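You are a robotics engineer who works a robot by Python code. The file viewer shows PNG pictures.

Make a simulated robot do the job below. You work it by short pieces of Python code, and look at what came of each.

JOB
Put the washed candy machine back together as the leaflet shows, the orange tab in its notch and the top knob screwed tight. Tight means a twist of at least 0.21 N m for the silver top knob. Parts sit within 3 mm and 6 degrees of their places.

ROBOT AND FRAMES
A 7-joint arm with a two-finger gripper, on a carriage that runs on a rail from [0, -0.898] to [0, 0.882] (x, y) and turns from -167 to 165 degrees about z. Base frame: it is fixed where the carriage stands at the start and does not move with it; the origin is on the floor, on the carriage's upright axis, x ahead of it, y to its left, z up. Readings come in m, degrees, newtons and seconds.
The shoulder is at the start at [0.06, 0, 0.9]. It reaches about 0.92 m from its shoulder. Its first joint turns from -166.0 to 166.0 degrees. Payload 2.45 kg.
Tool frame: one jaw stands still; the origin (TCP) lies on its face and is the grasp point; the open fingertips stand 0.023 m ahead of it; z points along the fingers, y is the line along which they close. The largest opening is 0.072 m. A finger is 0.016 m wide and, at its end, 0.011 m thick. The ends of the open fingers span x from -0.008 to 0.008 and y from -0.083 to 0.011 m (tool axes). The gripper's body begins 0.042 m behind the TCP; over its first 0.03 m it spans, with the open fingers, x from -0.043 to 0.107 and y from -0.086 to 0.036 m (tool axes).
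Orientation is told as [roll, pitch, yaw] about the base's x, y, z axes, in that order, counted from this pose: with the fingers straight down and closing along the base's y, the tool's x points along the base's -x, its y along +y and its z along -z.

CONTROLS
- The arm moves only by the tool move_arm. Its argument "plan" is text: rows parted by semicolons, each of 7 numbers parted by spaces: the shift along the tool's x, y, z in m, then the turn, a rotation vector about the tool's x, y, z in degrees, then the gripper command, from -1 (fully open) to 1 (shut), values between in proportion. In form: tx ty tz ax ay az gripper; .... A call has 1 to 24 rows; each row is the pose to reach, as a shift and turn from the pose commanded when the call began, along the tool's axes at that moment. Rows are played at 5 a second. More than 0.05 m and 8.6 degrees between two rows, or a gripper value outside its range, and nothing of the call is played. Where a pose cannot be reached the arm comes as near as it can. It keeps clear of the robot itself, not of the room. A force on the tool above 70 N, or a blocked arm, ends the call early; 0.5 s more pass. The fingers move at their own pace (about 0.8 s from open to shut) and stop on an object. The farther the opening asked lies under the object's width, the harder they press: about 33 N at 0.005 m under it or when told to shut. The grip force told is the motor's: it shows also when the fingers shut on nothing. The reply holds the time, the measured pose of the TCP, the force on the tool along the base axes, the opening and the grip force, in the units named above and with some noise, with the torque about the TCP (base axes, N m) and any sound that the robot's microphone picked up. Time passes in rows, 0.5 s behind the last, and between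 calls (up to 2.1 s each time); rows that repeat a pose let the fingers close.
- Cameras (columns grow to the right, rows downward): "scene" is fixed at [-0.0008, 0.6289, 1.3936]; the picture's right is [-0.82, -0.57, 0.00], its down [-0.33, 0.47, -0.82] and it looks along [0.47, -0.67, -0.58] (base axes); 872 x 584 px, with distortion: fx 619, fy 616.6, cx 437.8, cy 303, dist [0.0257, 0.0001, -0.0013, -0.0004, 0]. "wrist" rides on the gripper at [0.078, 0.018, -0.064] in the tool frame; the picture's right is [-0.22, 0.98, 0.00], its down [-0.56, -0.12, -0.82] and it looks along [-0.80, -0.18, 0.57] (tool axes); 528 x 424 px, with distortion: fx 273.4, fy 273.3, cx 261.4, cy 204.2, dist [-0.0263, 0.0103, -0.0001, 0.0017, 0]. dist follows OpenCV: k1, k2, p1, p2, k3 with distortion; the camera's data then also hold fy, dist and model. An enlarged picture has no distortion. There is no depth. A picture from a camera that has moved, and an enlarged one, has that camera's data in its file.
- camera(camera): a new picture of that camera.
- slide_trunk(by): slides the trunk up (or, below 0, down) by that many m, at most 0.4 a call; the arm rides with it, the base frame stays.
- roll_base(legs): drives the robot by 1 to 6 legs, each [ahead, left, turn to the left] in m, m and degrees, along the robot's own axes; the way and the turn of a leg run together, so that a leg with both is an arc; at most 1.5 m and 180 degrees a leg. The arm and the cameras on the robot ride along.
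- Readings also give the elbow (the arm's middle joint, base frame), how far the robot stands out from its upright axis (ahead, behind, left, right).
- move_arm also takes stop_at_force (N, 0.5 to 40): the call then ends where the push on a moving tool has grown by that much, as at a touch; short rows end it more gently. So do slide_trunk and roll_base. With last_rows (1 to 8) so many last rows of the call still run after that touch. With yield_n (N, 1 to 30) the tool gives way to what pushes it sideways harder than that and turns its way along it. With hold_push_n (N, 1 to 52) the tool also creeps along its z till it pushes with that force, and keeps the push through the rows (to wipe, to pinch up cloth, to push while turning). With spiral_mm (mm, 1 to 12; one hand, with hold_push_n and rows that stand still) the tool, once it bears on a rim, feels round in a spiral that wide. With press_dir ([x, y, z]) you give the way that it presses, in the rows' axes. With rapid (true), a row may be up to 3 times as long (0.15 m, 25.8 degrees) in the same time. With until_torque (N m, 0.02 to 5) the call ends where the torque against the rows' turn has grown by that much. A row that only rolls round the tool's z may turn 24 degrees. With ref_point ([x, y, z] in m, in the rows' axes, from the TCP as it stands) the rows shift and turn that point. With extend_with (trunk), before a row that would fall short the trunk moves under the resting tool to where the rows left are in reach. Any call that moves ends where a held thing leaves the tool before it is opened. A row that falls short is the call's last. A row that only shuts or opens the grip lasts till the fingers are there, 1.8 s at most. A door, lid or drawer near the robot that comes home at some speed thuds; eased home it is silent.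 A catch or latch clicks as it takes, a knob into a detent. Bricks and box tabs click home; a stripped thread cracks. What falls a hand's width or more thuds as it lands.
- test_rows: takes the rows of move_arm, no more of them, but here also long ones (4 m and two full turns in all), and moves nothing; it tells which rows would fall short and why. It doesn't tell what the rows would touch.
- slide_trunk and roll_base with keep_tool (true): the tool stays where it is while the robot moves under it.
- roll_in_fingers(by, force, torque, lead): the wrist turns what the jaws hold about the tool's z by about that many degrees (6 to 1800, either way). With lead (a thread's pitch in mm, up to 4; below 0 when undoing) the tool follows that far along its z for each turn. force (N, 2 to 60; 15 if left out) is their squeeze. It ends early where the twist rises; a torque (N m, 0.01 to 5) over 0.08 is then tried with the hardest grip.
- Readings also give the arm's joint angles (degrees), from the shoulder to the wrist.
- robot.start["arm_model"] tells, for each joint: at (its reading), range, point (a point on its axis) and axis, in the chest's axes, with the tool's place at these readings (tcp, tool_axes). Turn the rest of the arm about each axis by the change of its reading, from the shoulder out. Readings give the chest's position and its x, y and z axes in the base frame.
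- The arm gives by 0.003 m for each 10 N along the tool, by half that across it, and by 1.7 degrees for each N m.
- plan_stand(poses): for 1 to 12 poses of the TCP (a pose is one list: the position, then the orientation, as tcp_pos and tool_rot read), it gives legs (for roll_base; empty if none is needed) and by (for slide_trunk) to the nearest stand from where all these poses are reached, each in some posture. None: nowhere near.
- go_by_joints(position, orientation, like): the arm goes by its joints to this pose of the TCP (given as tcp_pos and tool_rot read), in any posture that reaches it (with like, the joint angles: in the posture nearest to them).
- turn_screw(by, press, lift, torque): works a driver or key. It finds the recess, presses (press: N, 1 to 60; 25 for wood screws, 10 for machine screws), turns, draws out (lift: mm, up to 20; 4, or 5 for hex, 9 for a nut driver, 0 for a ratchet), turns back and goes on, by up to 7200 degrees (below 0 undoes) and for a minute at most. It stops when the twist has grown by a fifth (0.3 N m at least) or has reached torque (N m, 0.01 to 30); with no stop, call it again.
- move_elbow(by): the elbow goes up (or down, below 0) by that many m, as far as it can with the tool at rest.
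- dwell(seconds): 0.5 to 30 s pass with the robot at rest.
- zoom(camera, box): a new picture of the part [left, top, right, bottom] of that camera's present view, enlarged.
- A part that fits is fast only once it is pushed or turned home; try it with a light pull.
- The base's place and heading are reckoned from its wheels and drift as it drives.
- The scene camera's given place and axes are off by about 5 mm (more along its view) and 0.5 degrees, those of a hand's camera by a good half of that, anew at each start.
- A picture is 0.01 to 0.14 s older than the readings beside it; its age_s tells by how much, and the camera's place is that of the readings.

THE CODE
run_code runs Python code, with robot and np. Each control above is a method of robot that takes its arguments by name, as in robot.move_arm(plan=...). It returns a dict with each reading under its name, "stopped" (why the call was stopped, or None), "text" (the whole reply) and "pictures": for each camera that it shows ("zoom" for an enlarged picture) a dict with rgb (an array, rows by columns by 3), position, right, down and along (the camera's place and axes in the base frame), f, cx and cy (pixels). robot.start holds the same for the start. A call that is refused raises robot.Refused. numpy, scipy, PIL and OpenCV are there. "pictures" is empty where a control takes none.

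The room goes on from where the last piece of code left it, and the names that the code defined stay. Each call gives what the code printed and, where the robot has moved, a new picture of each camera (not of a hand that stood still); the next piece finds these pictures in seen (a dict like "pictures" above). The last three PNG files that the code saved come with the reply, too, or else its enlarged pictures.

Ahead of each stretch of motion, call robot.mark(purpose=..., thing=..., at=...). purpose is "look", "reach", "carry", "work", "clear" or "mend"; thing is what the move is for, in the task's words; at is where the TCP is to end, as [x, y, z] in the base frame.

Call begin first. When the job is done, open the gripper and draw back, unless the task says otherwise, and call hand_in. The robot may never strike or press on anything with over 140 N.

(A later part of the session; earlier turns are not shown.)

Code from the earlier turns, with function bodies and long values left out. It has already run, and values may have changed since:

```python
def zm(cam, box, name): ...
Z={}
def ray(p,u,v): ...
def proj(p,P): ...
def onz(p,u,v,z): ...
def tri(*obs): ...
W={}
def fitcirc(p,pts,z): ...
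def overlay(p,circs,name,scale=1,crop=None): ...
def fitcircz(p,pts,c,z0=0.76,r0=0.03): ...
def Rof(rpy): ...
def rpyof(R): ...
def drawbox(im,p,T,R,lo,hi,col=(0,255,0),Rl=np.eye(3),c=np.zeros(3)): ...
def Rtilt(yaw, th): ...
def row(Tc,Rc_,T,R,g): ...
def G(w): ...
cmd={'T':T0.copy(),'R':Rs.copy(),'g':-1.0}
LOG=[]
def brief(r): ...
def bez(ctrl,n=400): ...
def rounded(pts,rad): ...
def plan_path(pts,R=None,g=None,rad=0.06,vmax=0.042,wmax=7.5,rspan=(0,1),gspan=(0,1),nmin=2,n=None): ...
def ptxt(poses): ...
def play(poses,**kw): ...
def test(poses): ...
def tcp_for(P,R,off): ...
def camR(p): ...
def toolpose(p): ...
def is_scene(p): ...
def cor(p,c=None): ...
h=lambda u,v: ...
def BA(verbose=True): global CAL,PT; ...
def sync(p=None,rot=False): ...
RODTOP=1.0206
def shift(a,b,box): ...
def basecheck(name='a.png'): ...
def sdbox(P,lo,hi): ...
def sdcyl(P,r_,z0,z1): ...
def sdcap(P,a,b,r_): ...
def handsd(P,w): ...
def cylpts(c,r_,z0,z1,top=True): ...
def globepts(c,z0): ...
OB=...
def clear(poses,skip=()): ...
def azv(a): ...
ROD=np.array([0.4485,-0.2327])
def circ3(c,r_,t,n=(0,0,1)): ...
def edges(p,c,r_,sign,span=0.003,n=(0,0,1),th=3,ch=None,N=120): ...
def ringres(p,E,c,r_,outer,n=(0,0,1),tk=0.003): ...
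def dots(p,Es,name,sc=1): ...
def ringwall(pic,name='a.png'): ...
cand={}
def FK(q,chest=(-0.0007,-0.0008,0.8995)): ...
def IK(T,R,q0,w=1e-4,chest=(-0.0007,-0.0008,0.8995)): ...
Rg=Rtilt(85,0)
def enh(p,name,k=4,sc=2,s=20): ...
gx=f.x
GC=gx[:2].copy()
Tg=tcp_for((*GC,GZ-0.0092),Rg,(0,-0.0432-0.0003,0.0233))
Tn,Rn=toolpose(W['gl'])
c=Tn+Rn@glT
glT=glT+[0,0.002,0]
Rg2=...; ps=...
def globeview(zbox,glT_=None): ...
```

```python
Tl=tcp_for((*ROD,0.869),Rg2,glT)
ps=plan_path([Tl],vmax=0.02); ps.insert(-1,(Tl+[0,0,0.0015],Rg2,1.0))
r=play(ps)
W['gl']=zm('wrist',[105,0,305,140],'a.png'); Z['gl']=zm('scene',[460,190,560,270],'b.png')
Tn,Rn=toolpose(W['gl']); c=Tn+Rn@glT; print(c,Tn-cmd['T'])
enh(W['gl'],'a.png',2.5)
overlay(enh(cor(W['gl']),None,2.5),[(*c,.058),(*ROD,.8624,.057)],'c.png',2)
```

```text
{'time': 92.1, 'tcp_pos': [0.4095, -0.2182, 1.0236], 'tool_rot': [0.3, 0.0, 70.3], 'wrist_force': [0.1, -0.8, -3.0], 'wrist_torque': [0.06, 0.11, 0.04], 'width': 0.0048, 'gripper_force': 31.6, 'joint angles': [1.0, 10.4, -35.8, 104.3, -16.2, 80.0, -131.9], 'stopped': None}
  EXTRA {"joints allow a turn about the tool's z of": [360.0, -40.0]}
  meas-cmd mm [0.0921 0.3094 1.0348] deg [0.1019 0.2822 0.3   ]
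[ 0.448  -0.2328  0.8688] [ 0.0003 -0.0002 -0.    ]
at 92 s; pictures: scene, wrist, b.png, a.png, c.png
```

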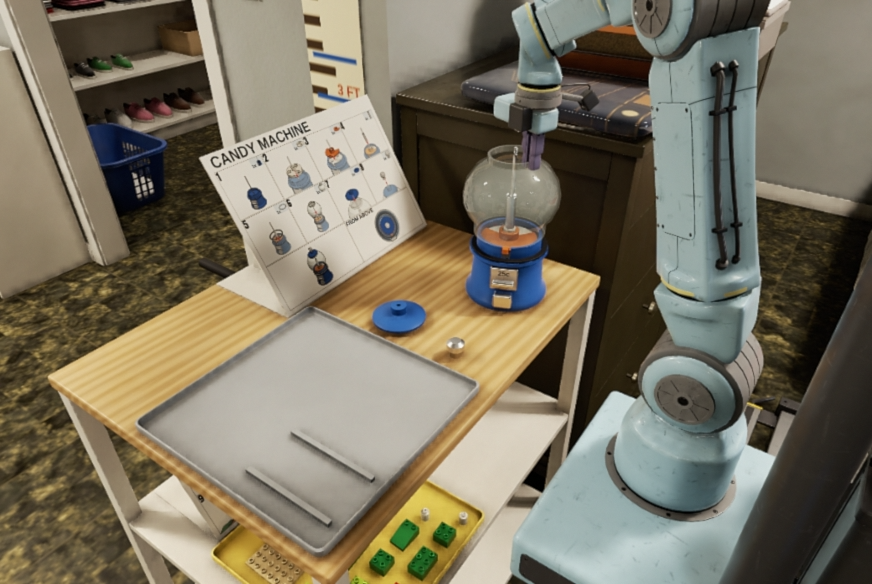

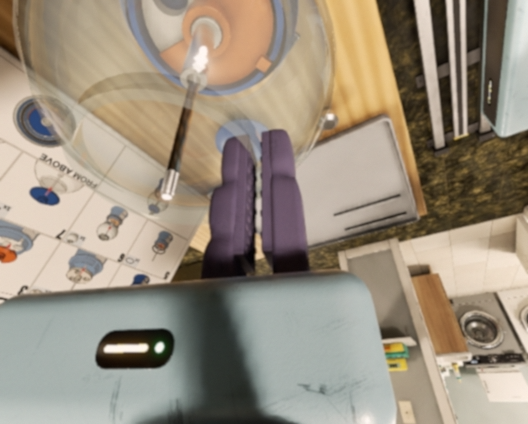

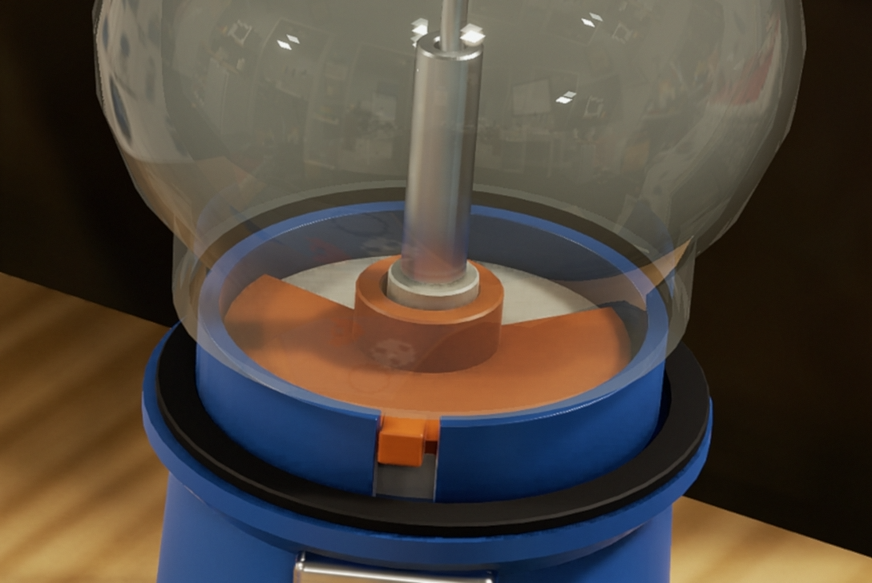

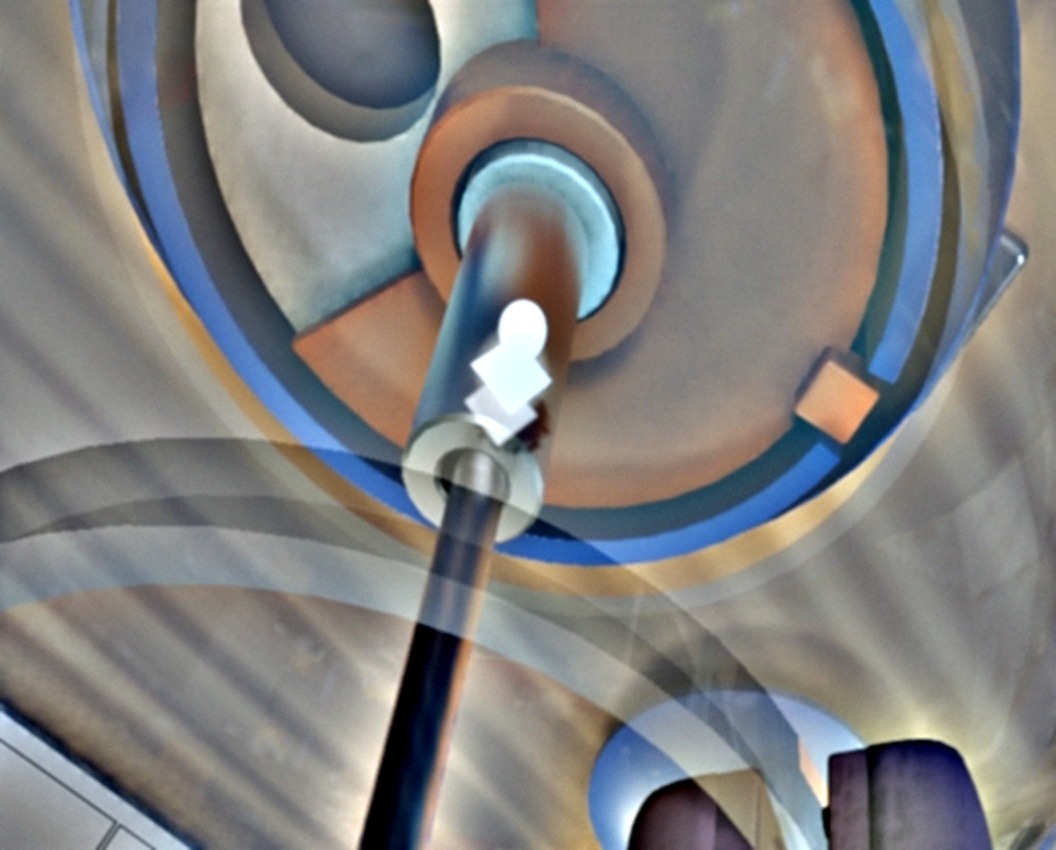

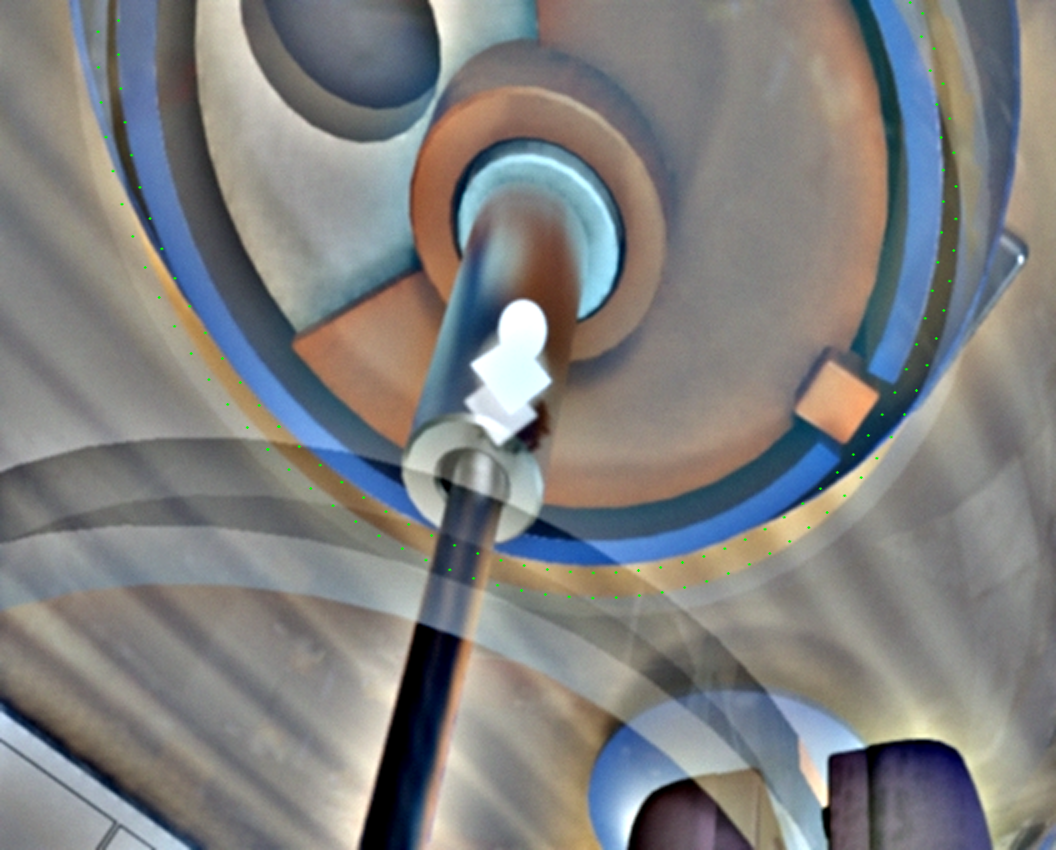

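```python
p=cor(W['gl'])
a=fitcirc(p,[h(*q) for q in [(105,40),(146,245),(200,350),(265,432),(400,545),(530,592),(600,597),(700,582),(800,535),(870,468),(937,340),(960,200),(946,80),(927,10)]],0.868)
b=fitcirc(p,[h(*q) for q in [(120,60),(135,170),(200,322),(600,565),(700,551),(760,524),(893,378),(935,260),(941,150),(920,35)]],0.8622)
print(a,b); d=b[0][:2]-a[0][:2]; print(d)
pz=cor(Z['gl']); print(fitcirc(pz,[(172,295),(690,310),(430,419),(300,395),(560,405),(200,340),(660,365)],0.868), fitcirc(pz,[(197,305),(668,318),(440,426),(300,400),(560,411),(430,202)],0.8622))
assert np.linalg.norm(d)<0.002
Ta=cmd['T']+[*d,0]
ps=[(Ta+[0,0,dz],Rg2,1.0) for dz in (-.001,-.003,-.0045,-.006,-.0075,-.009,-.012,-.015,-.018,-.021,-.023,-.025,-.0262)]
r=play(ps,stop_at_force=7)
Z['gl2']=zm('scene',[440,130,590,290],'b.png')
Tn,Rn=toolpose(robot.camera(camera='wrist')['pictures']['wrist']); print(Tn+Rn@glT,Tn-ps[-1][0])
```

```text
(array([ 0.4475, -0.232 ,  0.0578]), np.float64(0.0007001786150401951)) (array([ 0.4482, -0.2335,  0.0567]), np.float64(0.00042180401835860415))
[ 0.0006 -0.0015]
(array([ 0.4492, -0.2329,  0.0629]), np.float64(0.000819398720515313)) (array([ 0.449 , -0.2337,  0.0569]), np.float64(0.0006262041538222796))
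{'time': 95.0, 'tcp_pos': [0.4091, -0.219, 0.9982], 'tool_rot': [-0.1, 0.0, 69.7], 'wrist_force': [-2.4, 2.2, 2.4], 'wrist_torque': [0.02, 0.02, 0.03], 'width': 0.0048, 'gripper_force': 31.2, 'joint angles': [1.7, 11.6, -35.6, 107.4, -13.3, 74.5, -130.8], 'stopped': None}
  EXTRA {"joints allow a turn about the tool's z of": [360.0, -40.0]}
  meas-cmd mm [-0.9473  1.0508  1.8348] deg [-0.0344 -0.0939 -0.3   ]
[ 0.4477 -0.2349  0.8446] [-0.0015 -0.0003  0.0018]
at 95 s; pictures: scene, wrist, b.png
```

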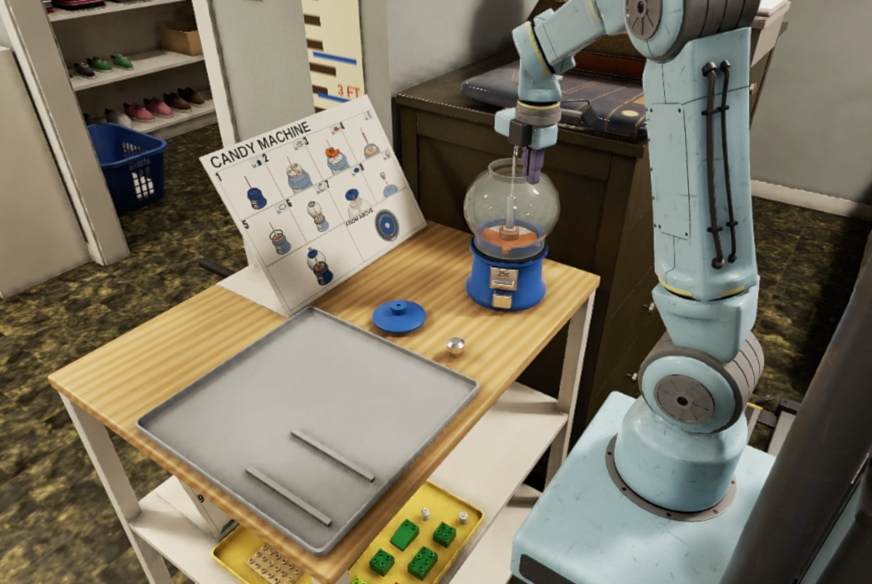

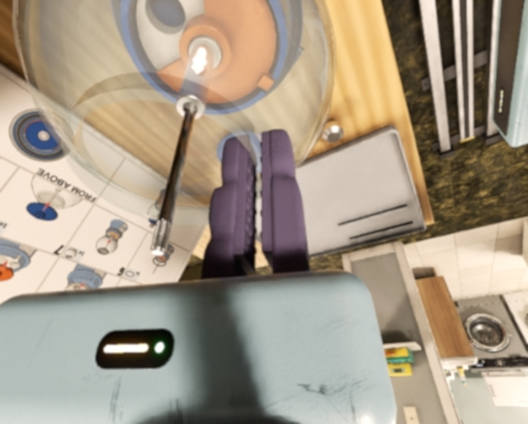

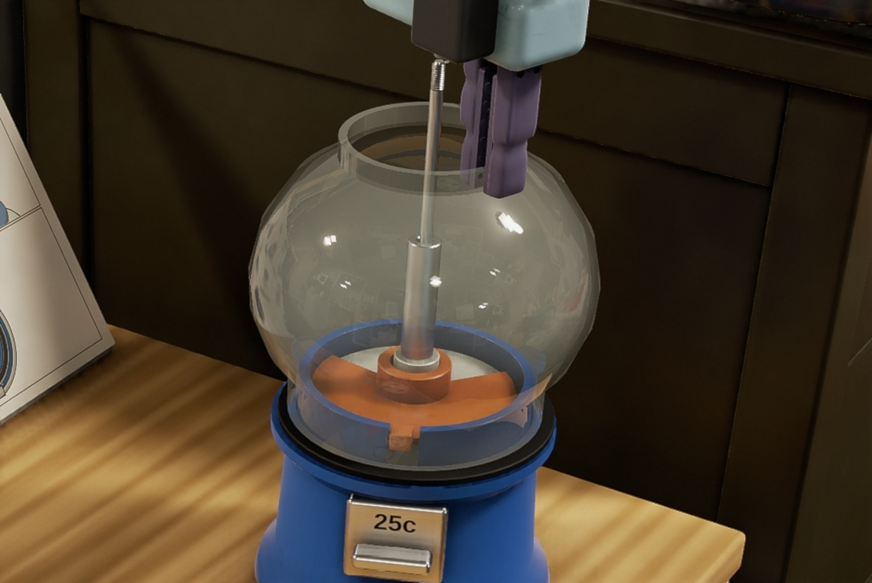

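```python
LC=fitcirc(cor(W['lid2']),[(144,245),(266,258),(198,189),(212,317),(160,203),(250,303)],0.7725)[0]; print(LC,onz(cor(W['lid2']),204.5,255,0.7725),PT['lid'])
LC=np.array([0.5528,-0.0422])
OB['globe']=globepts(ROD,.8425)
T1=cmd['T']+[-0.0005,0,0.0008]; o=Rg2@[0,1,0]
ps=[(T1,Rg2,G(0.013)),(T1+o*0.003,Rg2,G(0.013))]
Tpre=tcp_for((*LC,0.7725+0.018),Rg2,(0,-0.014-0.006,0.0233))
sv=dict(cmd); cmd.update(T=ps[-1][0],g=ps[-1][2])
ps2=plan_path([cmd['T']+[0,0,0.05],cmd['T']+[0.03,0.12,0.05],Tpre+[0,0.012,0.17],Tpre],g=G(0.044),rad=[0.025,0.06,0.08],gspan=(0.3,1),vmax=0.038)
ps2.insert(-1,(Tpre+[0,0,0.003],Rg2,G(0.044)))
cmd.update(sv); clear(ps+ps2); test(ps+ps2)
for T,_,_ in ps2[:5]: print(T-T1)
```

```text
[ 0.5517 -0.0427  0.0139] [ 0.5518 -0.0427  0.7725] [ 0.5528 -0.0419  0.7727]
{('rod', 'mov'): (0.0078, 0), ('rod', 'body'): (0.018, 0), ('globe', 'fix'): (-0.0035, 0), ('globe', 'mov'): (0.0107, 2), ('lid', 'fix'): (0.0194, 17)}
18 every row is in reach
[-0.0028  0.001   0.0104]
[-0.0027  0.0014  0.0311]
[0.0025 0.0221 0.0499]
[0.0113 0.0574 0.05  ]
[0.0223 0.0919 0.0481]
at 95 s; pictures: scene, wrist
```

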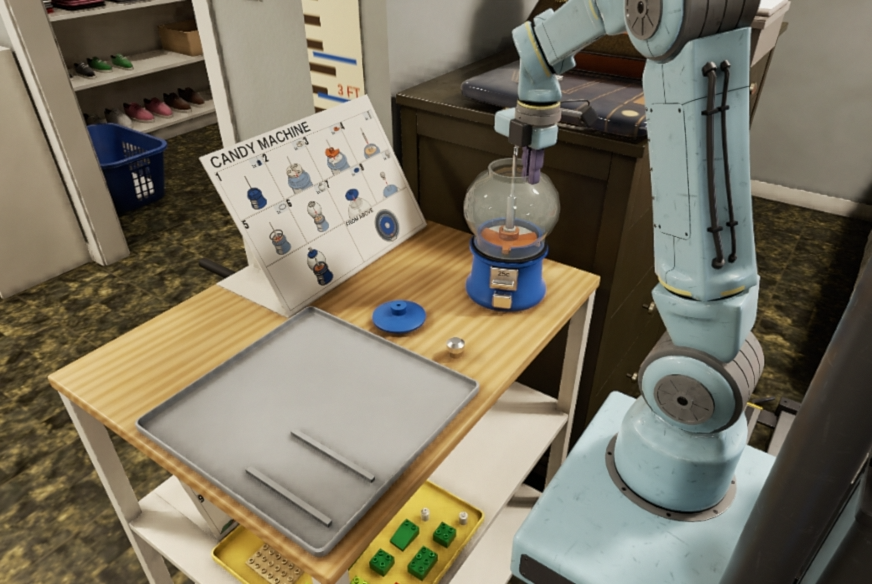

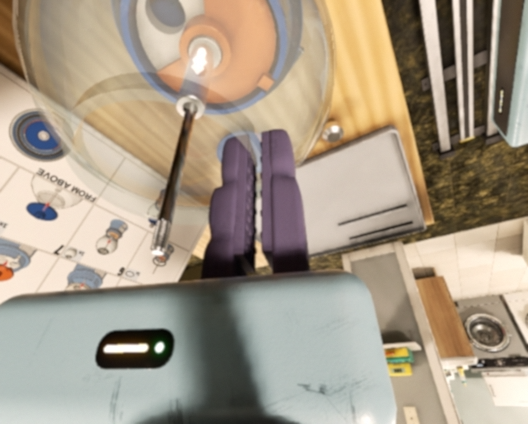

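```python
robot.mark(purpose='clear',thing='clear globe',at=list(map(float,ps[-1][0])))
r=play(ps)
robot.mark(purpose='reach',thing='blue lid',at=list(map(float,Tpre)))
r=play(ps2)
W['ld']=zm('wrist',[140,30,320,175],'a.png')
Z['t']=zm('scene',[430,130,600,320],'b.png')
print(toolpose(W['ld'])[0]-Tpre)
overlay(cor(W['ld']),[(*LC,0.7725,0.014),(*LC,0.7725,0.0037)],'a.png',2)
```

```text
{'time': 96.4, 'tcp_pos': [0.4075, -0.2189, 0.9973], 'tool_rot': [0.0, 0.1, 69.7], 'wrist_force': [-0.1, 0.5, -0.7], 'wrist_torque': [0.0, 0.02, 0.03], 'width': 0.0128, 'gripper_force': 0.0, 'joint angles': [1.6, 11.3, -35.6, 108.0, -13.4, 74.1, -130.5], 'stopped': None}
  EXTRA {"joints allow a turn about the tool's z of": [360.0, -40.0]}
  meas-cmd mm [0.7718 0.1247 0.1348] deg [-0.0939  0.0344 -0.3   ]
{'time': 99.9, 'tcp_pos': [0.5356, -0.0357, 0.8153], 'tool_rot': [-0.1, 0.1, 69.7], 'wrist_force': [0.7, 0.8, -1.0], 'wrist_torque': [-0.02, 0.02, 0.03], 'width': 0.0441, 'gripper_force': 0.0, 'joint angles': [-11.1, 33.0, -20.6, 110.0, 5.1, 46.4, -101.6], 'stopped': None}
  EXTRA {"joints allow a turn about the tool's z of": [360.0, -120.0]}
  meas-cmd mm [ 1.5939 -0.3404  1.5   ] deg [-0.1283 -0.0594 -0.2999]
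[ 0.0024 -0.0004  0.0013]
at 100 s; pictures: scene, wrist, b.png, a.png
```

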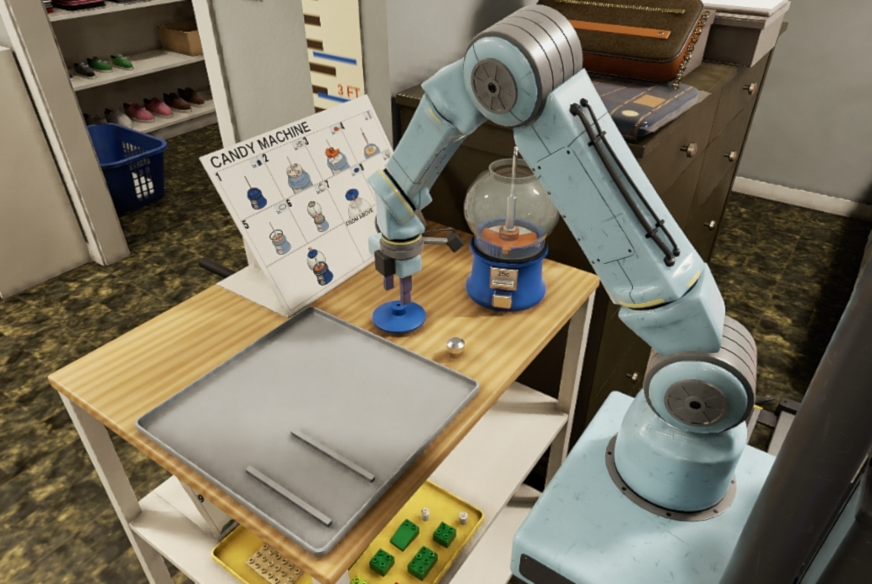

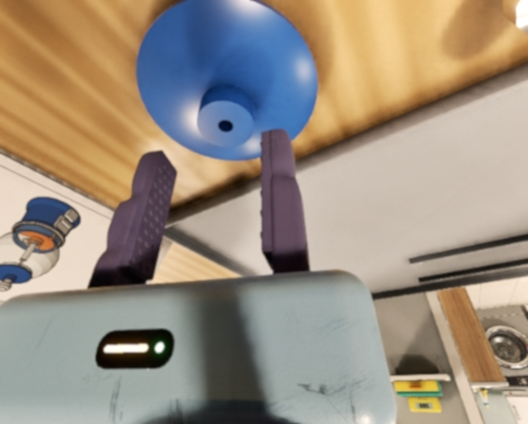

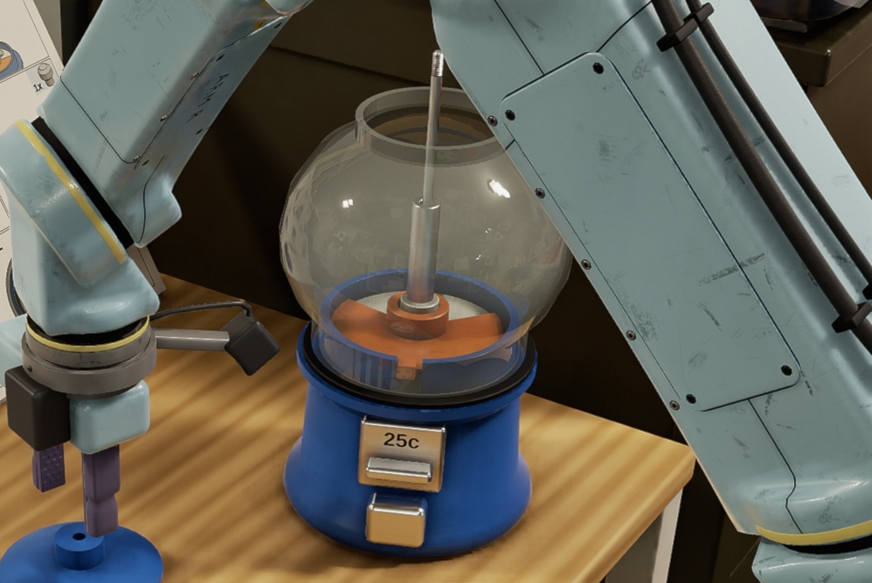

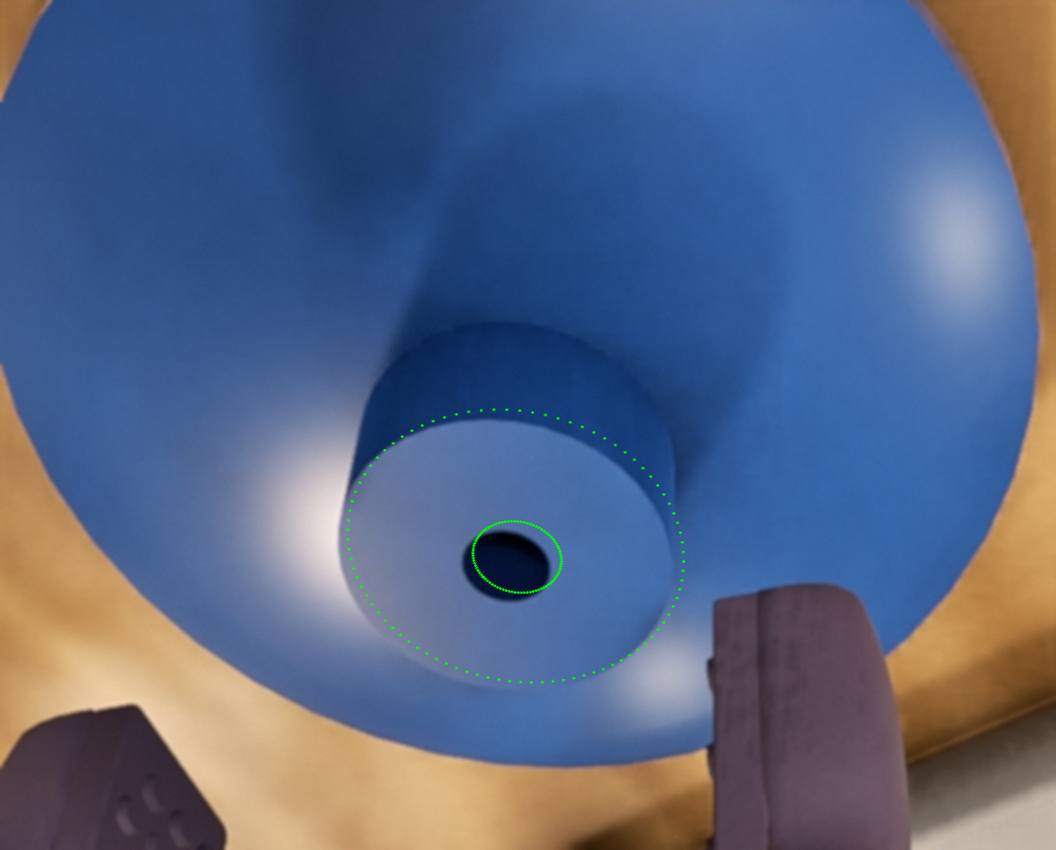

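```python
lc=onz(cor(W['ld']),*h(507,566),0.7728); print(lc)
cmd['T']=cmd['T']+[0.001,-0.0002,0.0005]
Tg=tcp_for((*lc[:2],0.7728-0.0112),Rg2,(0,-0.014-0.0006,0.0233))
ps=plan_path([Tg+o*0.003+[0,0,0.004],Tg],vmax=0.011,rad=0.01)+[(Tg,Rg2,G(0.018))]*2
robot.mark(purpose='reach',thing='blue lid',at=list(map(float,Tg)))
r=play(ps)
W['lg']=zm('wrist',[110,30,350,225],'a.png')
Z['lg']=zm('scene',[360,270,470,360],'b.png')
print(toolpose(W['lg'])[0]-Tg)
overlay(cor(W['lg']),[(*lc,0.014),(*lc,0.0037),(*lc[:2],0.7505,0.0467)],'a.png',2)
```

```text
[ 0.5539 -0.0421  0.7728]
{'time': 102.0, 'tcp_pos': [0.5394, -0.0376, 0.7835], 'tool_rot': [0.0, 0.0, 69.7], 'wrist_force': [-0.3, -0.9, 0.0], 'wrist_torque': [0.02, 0.04, 0.01], 'width': 0.0252, 'gripper_force': 32.6, 'joint angles': [-9.2, 36.4, -18.6, 110.2, 7.7, 42.2, -101.8], 'stopped': None}
  EXTRA {'mean force': [-0.02, -0.18, 0.08], "joints allow a turn about the tool's z of": [360.0, -130.0]}
  meas-cmd mm [-0.7735 -0.478  -1.4   ] deg [ 0.   0.  -0.3]
[-0.0021 -0.0005  0.0002]
at 102 s; pictures: scene, wrist, b.png, a.png
```

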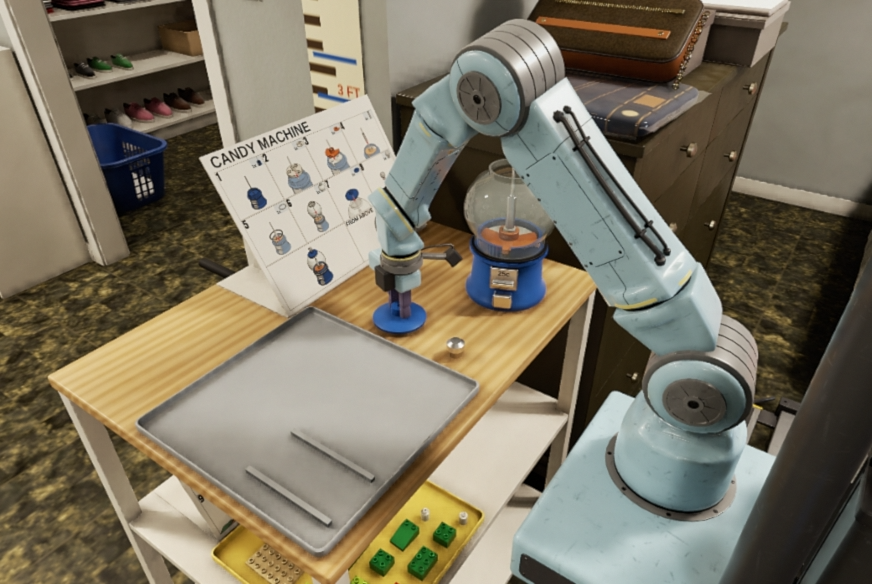

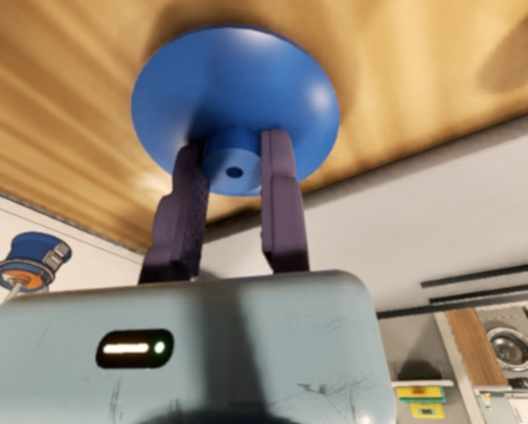

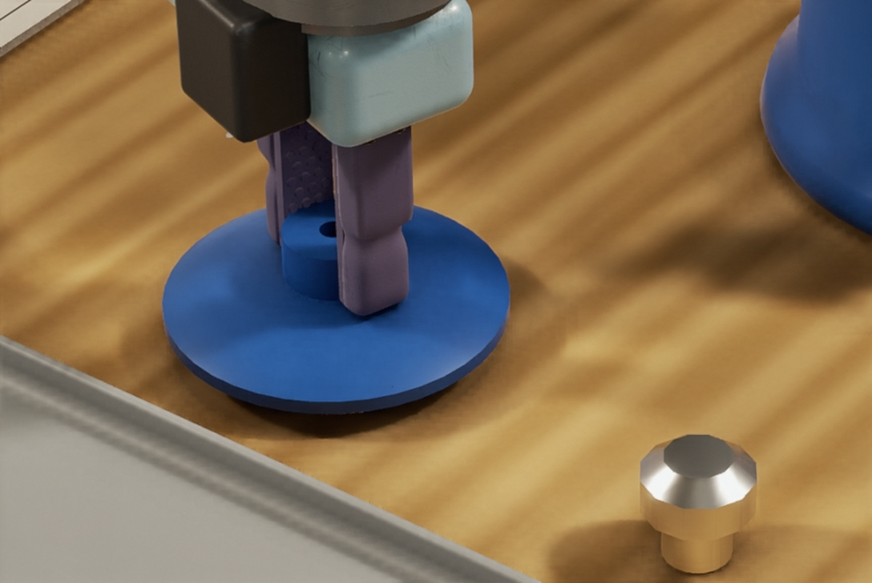

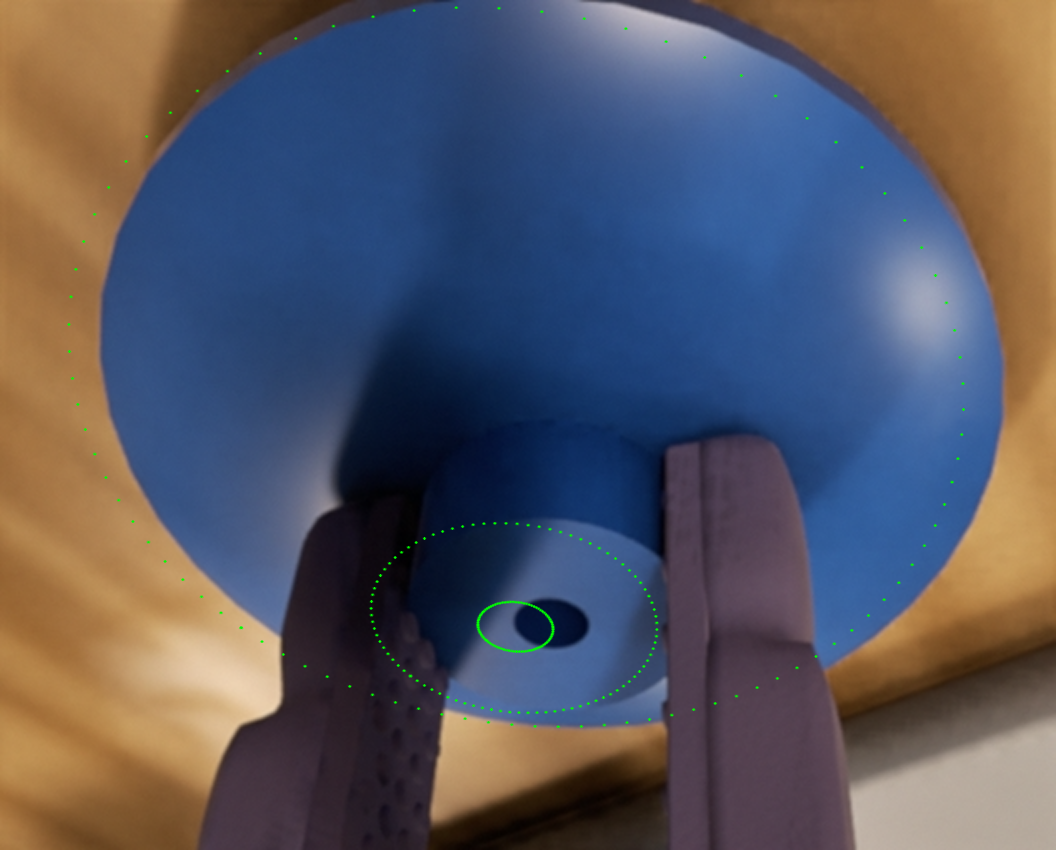

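```python
Tn,Rn=toolpose(W['lg']); lh=onz(cor(W['lg']),*h(551,623),0.7728); print(lh,Rn.T@(lh-Tn))
ldT=Rg2.T@(np.array([*lh[:2],0.7398])-Tn); print(ldT)
cmd['T']=cmd['T']+[-0.001,-0.0001,-0.0002]
ROD=np.array([0.4485,-0.2330])
Th=tcp_for((*ROD,RODTOP+0.005),Rg2,ldT)
ps=plan_path([cmd['T']+[0,0.005,0.17],Th+[0.045,0.095,0.02],Th+[0,0,0.018],Th+[0,0,0.003]],rad=[0.09,0.07,0.02],vmax=0.038)
ps+=[(Th+[0,0,0.001],Rg2,cmd['g']),(Th,Rg2,cmd['g'])]
clear(ps,skip=('lid',)); test(ps)
print([round(float(min(sdcyl(OB[k]-(T+R@ldT),0.047,0,0.02).min() for k in ('rod','globe'))),3) for T,R,_ in ps])
robot.mark(purpose='carry',thing='blue lid',at=list(map(float,tcp_for((*ROD,0.975),Rg2,ldT))))
r=play(ps)
W['lh']=zm('wrist',[110,0,350,225],'a.png')
Z['lh']=zm('scene',[470,110,560,180],'b.png')
print(toolpose(W['lh'])[0]-Th)
```

```text
[ 0.5506 -0.0406  0.7728] [-0.0015 -0.0128  0.0123]
[-0.0014 -0.0128  0.0453]
{}
17 every row is in reach
[0.139, 0.127, 0.112, 0.099, 0.089, 0.078, 0.066, 0.056, 0.052, 0.051, 0.043, 0.024, 0.024, 0.018, 0.008, 0.006, 0.005]
{'time': 105.7, 'tcp_pos': [0.4369, -0.2302, 1.0709], 'tool_rot': [0.0, 0.1, 69.7], 'wrist_force': [0.4, -0.4, -1.5], 'wrist_torque': [0.0, -0.02, 0.0], 'width': 0.0252, 'gripper_force': 32.6, 'joint angles': [7.0, 12.8, -30.1, 92.0, -20.8, 91.9, -135.0], 'stopped': None}
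  EXTRA {"joints allow a turn about the tool's z of": [360.0, -40.0]}
  meas-cmd mm [ 0.9267 -0.2424  0.0032] deg [-0.0939  0.0344 -0.3   ]
[ 0.0017 -0.0001  0.0013]
at 106 s; pictures: scene, wrist, a.png, b.png
```

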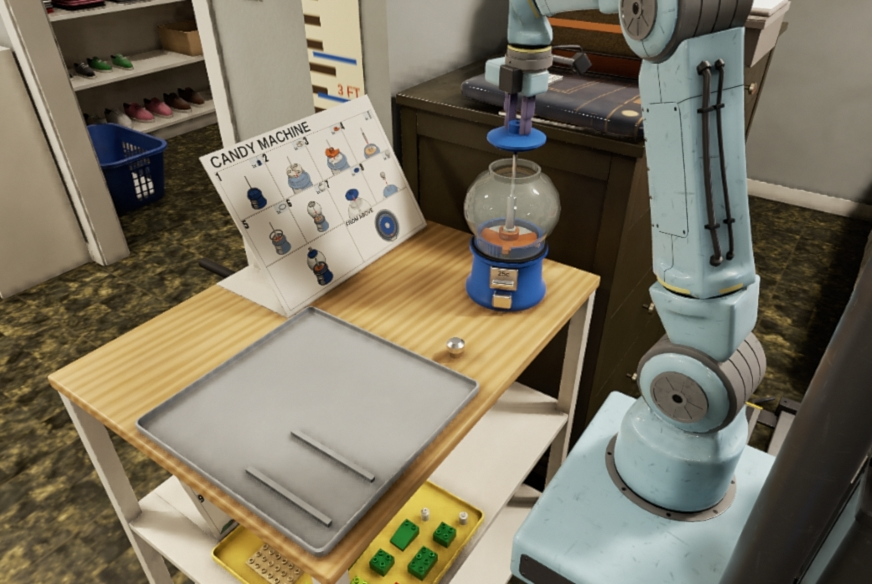

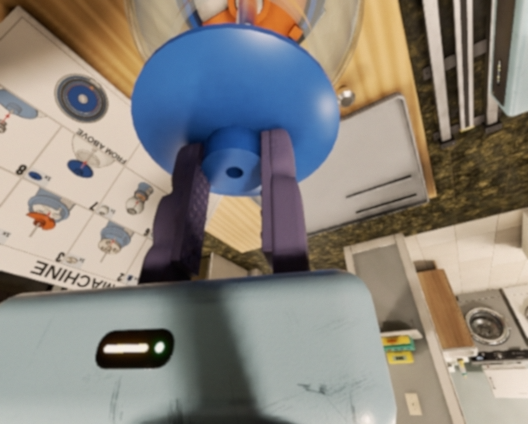

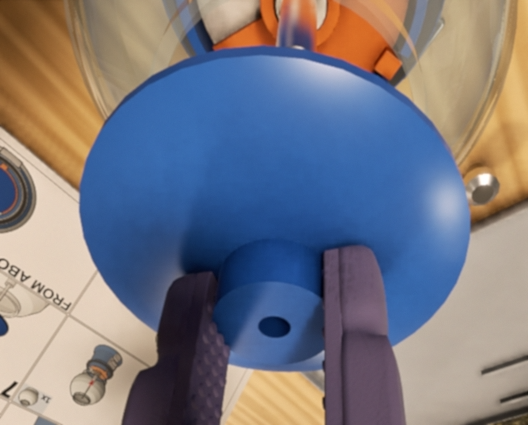

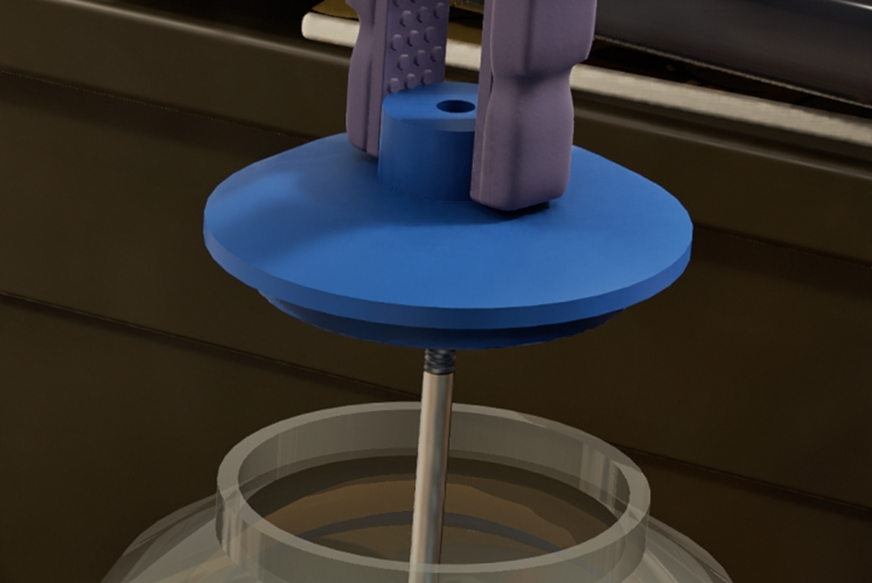

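```python
Tn,Rn=toolpose(W['lh']); pz=cor(Z['lh']); pw=cor(W['lh'])
hh,e=tri((pz,456,106),(pw,274.5,326.5)); print('hole top',hh,e,Rn.T@(hh-Tn),'pred bottom',Tn+Rn@ldT)
lat=np.array([-0.887,-0.462,0])
o_,d_=ray(pz,438.5,370); X=o_+d_*((np.array([*ROD,1.007])-o_)@d_); print('rod via scene',X,(X-[*ROD,0])@lat)
o_,d_=ray(pz,456,106); X2=o_+d_*((np.array([*ROD,1.06])-o_)@d_); print('hole via scene',X2,(X2-[*ROD,0])@lat)
print(onz(pw,274.5,326.5,Tn[2]-0.0123))
```

```text
hole top [ 0.4493 -0.2336  1.0601] [0.0005402040775791826, 0.00054020407757926] [-0.0007 -0.0121  0.0121] pred bottom [ 0.4502 -0.2332  1.0269]
rod via scene [ 0.4483 -0.2332  1.0073] 0.000263189714062992
hole via scene [ 0.4486 -0.233   1.06  ] -6.710061399076439e-05
[ 0.4501 -0.233   1.0599]
at 106 s; pictures: none, as the robot has not moved
```

```python
W['lh2']=zm('wrist',[185,0,325,60],'a.png')
p0=cor(W['gl']); tabP=[onz(p0,*h(*q),0.859) for q in [(829,359),(879,399),(845,445),(794,406)]]+[onz(p0,*h(293,343),0.854)]
pw2=cor(W['lh2']); print(np.array(tabP)); q=proj(pw2,np.array(tabP)); print(q*2+.5)
dots(pw2,[q],'a.png',2)
```

```text
[[ 0.4257 -0.1925  0.859 ]
 [ 0.4223 -0.1828  0.859 ]
 [ 0.431  -0.1792  0.859 ]
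 [ 0.4345 -0.1892  0.859 ]
 [ 0.4979 -0.2385  0.854 ]]
[[831.5767 315.2992]
 [891.9952 372.1109]
 [842.3531 438.6349]
 [780.5039 382.979 ]
 [134.5143 302.7677]]
at 106 s; pictures: a.png
```

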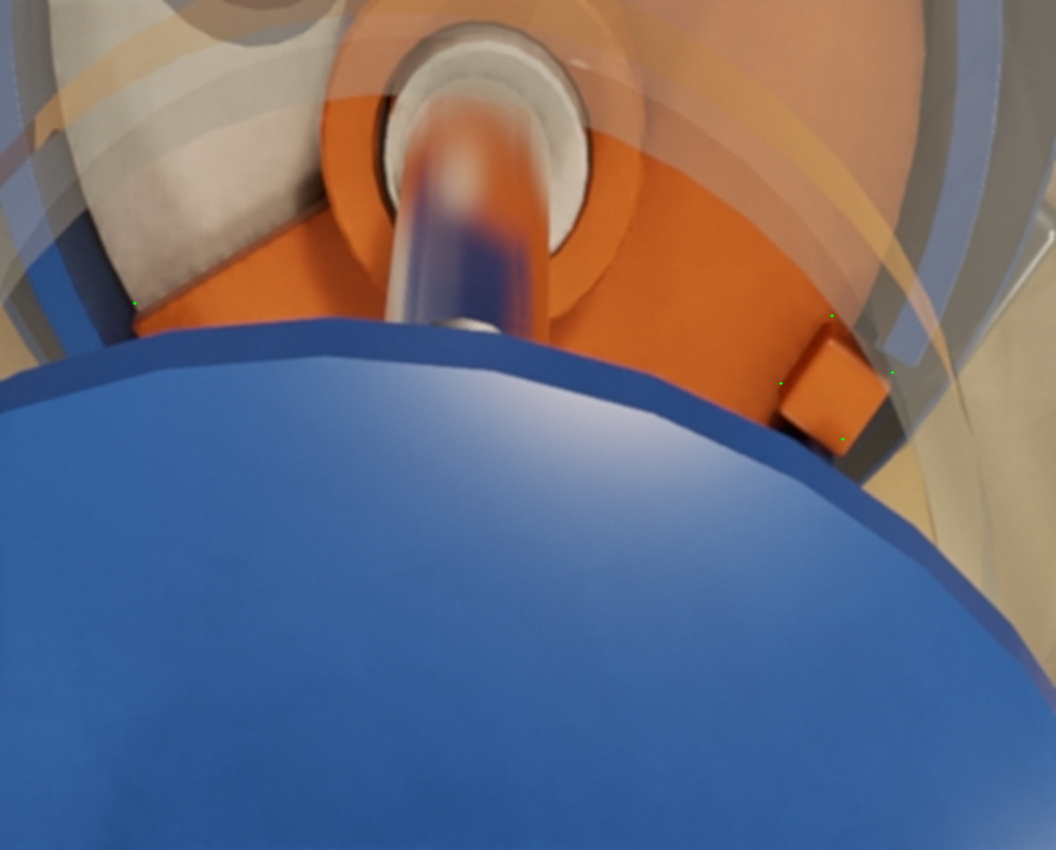

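```python
t2=[onz(pw2,*h(*q),0.859) for q in [(831,338),(888,388),(841,455),(780,402)]]+[onz(pw2,*h(133,323),0.854)]
print((np.array(t2)-np.array(tabP))*1e3)
for k in ('gl','lh','lh2','ld','lg'): print(k,toolpose(W[k])[0],rpyof(toolpose(W[k])[1]),W[k]['age_s'])
for rr in LOG[-9:]:
    T_,R_,_=FK(rr['joint angles'],np.array(rr['chest position'])); print(rr['time'],T_,(np.array(rr['tcp_pos'])-T_)*1e3,rpyof(R_),rr['tool_rot'])
```

```text
[[1.1931 2.1828 0.    ]
 [1.2075 1.369  0.    ]
 [1.0314 1.6599 0.    ]
 [1.0874 1.8938 0.    ]
 [1.7006 1.5527 0.    ]]
gl [ 0.4097 -0.2187  1.0225] [ 0.2992  0.1308 70.2278] 0.033
lh [ 0.4377 -0.23    1.0722] [-0.0008  0.056  69.6821] 0.03
lh2 [ 0.4377 -0.23    1.0722] [-0.0008  0.056  69.6821] 0.03
ld [ 0.5364 -0.0357  0.8151] [-0.1054  0.1378 69.7034] 0.036
lg [ 0.538  -0.0376  0.7851] [ 0.064  -0.0119 69.7146] 0.029
83.2 [0.562  0.288  0.8978] [ 1.1143  1.194  -0.2664] [ 0.1533 -0.037  84.7375] [0.1, -0.1, 84.8]
84.6 [0.5624 0.2877 0.9178] [ 0.4825 -1.1764  0.6672] [ 0.0759 -0.0864 84.8594] [0.1, -0.1, 84.8]
89.6 [ 0.4094 -0.2187  1.1649] [-0.1215 -1.4833  0.5767] [ 0.3101 -0.0868 70.4092] [0.2, 0.0, 70.3]
92.1 [ 0.4097 -0.2168  1.0228] [-0.1528 -1.4291  0.7717] [ 0.2496 -0.088  70.248 ] [0.3, 0.0, 70.3]
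95.0 [ 0.409  -0.219   0.9987] [ 0.1467 -0.0196 -0.4783] [-0.1067  0.039  69.8437] [-0.1, 0.0, 69.7]
96.4 [ 0.4067 -0.2181  0.9972] [ 0.8083 -0.808   0.0511] [-0.0523  0.0835 69.8196] [0.0, 0.1, 69.7]
99.9 [ 0.5354 -0.0342  0.8154] [ 0.2041 -1.5289 -0.0981] [-0.1323  0.0889 69.7652] [-0.1, 0.1, 69.7]
102.0 [ 0.539  -0.0367  0.7847] [ 0.3977 -0.8973 -1.2498] [ 0.0004  0.0085 69.7309] [0.0, 0.0, 69.7]
105.7 [ 0.437  -0.2294  1.0711] [-0.1435 -0.7656 -0.2281] [ 0.0065  0.003  69.7032] [0.0, 0.1, 69.7]
at 106 s; pictures: none, as the robot has not moved
```

```python
Ta=cmd['T']+[-0.0007,0.0006,0]
dzs=[-.001,-.003,-.0045,-.006,-.008,-.010,-.012,-.014,-.017,-.021,-.025,-.029,-.033,-.037,-.040,-.042,-.044,-.046,-.048,-.0495]
ps=[(Ta+[0,0,d],Rg2,cmd['g']) for d in dzs]
r=play(ps,stop_at_force=8)
W['ll']=zm('wrist',[110,0,350,225],'a.png')
Z['ll']=zm('scene',[470,120,560,190],'b.png')
Tn,Rn=toolpose(W['ll']); print(Tn+Rn@ldT,Tn-ps[-1][0])
```

```text
{'time': 110.2, 'tcp_pos': [0.4355, -0.2303, 1.0209], 'tool_rot': [0.0, 0.1, 69.7], 'wrist_force': [0.9, 0.8, -1.2], 'wrist_torque': [0.0, 0.02, -0.01], 'width': 0.0252, 'gripper_force': 32.4, 'joint angles': [5.3, 14.3, -32.2, 99.5, -15.1, 81.0, -132.5], 'stopped': None}
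  EXTRA {"joints allow a turn about the tool's z of": [360.0, -40.0]}
  meas-cmd mm [ 0.2267 -0.9424 -0.4968] deg [-0.0939  0.0344 -0.3   ]
[ 0.4482 -0.2327  0.9752] [ 0.0005 -0.0003 -0.0009]
at 110 s; pictures: scene, wrist, a.png, b.png
```

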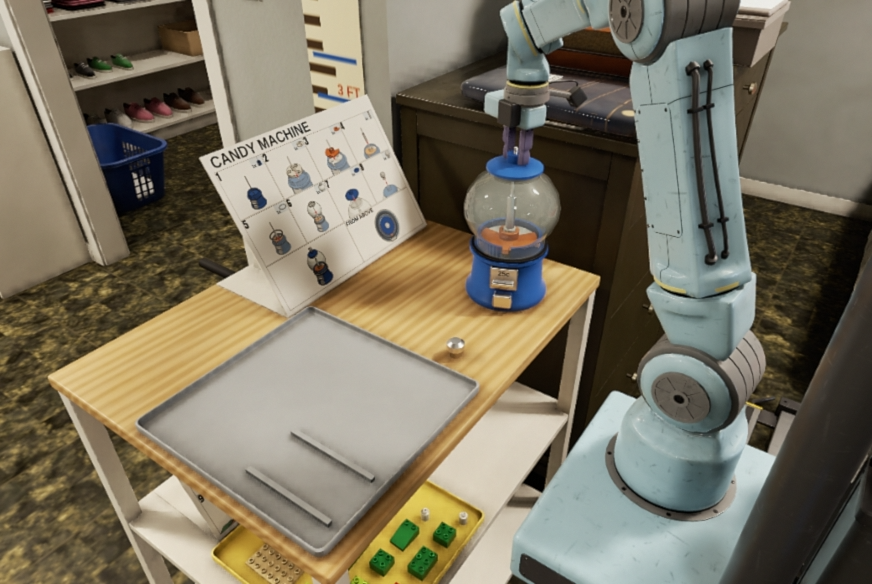

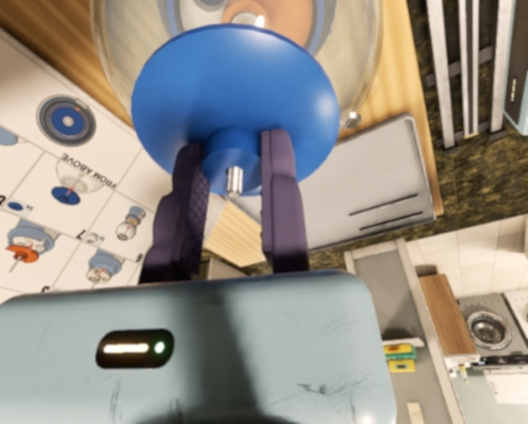

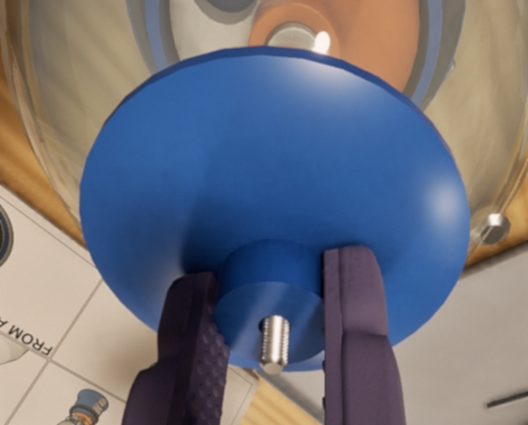

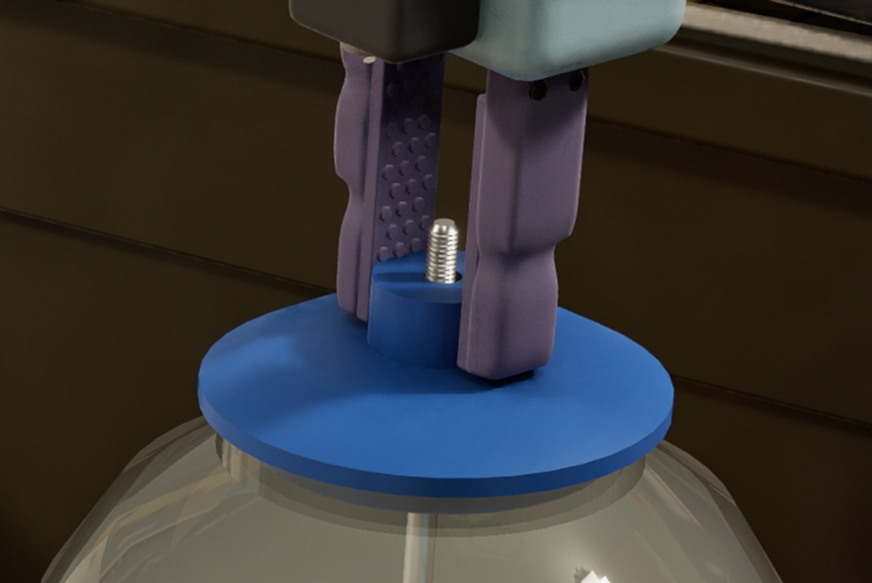

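```python
pk=cor(W['kn']); cs=np.array([onz(pk,*q,0.7652)[:2] for q in [(228,87),(294,93),(346,137),(367,203),(352,268),(306,321),(246,344),(182,336),(132,298),(110,233),(121,168),(164,114)]])
KC=cs.mean(0); dd=cs-KC; print(KC,np.linalg.norm(dd,axis=1).mean(),np.degrees(np.arctan2(dd[:,1],dd[:,0]))%30)
ca=np.degrees(np.angle(np.exp(12j*np.arctan2(dd[:,1],dd[:,0])).mean())/12)
ks=fitcirc(cor(Z['small']),[(657,403),(734,403),(695,379),(695,428)],0.7703)[0]; print(ks,tri((cor(Z['small']),695.5,403.5),(pk,242,222)))
yk=ca+15+30*np.round((70-ca-15)/30); print(yk)
Rk=Rtilt(yk,0); KC=(KC+ks[:2])/2
del OB['lid']; OB['lid']=np.vstack([cylpts(ROD,.014,.995,1.009),cylpts(ROD,.047,.982,.987)]); OB['knob']=cylpts(KC,.015,.74,.77)
T1=cmd['T']+[0,0,-0.0008]; o=Rg2@[0,1,0]
ps=[(T1,Rg2,cmd['g']),(T1,Rg2,G(0.038)),(T1+o*0.003+[0,0,0.001],Rg2,G(0.044))]
Tpre=tcp_for((*KC,0.7703+0.012),Rk,(0,-0.0145-0.006,0.0233))
sv=dict(cmd); cmd.update(T=ps[-1][0],g=ps[-1][2])
ps2=plan_path([cmd['T']+[0,0,0.045],cmd['T']+[-0.005,0.13,0.045],Tpre+[0,0.012,0.18],Tpre+[0,0,0.003]],R=Rk,rad=[0.02,0.06,0.08],vmax=0.038,rspan=(0.15,0.9))
ps2.append((Tpre,Rk,G(0.044)))
cmd.update(sv); clear(ps+ps2); test(ps+ps2)
```

```text
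[ 0.4187 -0.0203] 0.01491374788338931 [19.3561 20.2576 19.4796 18.3391 19.224  18.7513 20.0279 19.8027 19.7808
 17.6768 18.4458 19.0791]
[ 0.4185 -0.0194  0.0086] (array([ 0.4187, -0.0202,  0.7697]), [0.0002299936474738061, 0.00022999364747364258])
64.18641792428036
{('rod', 'fix'): (0.0108, 0), ('rod', 'mov'): (0.0013, 0), ('lid', 'fix'): (-0.0003, 1), ('lid', 'mov'): (-0.0022, 0), ('globe', 'mov'): (0.0168, 2), ('knob', 'fix'): (0.0133, 18), ('knob', 'mov'): (0.0148, 18)}
19 every row is in reach
at 110 s; pictures: scene, wrist
```

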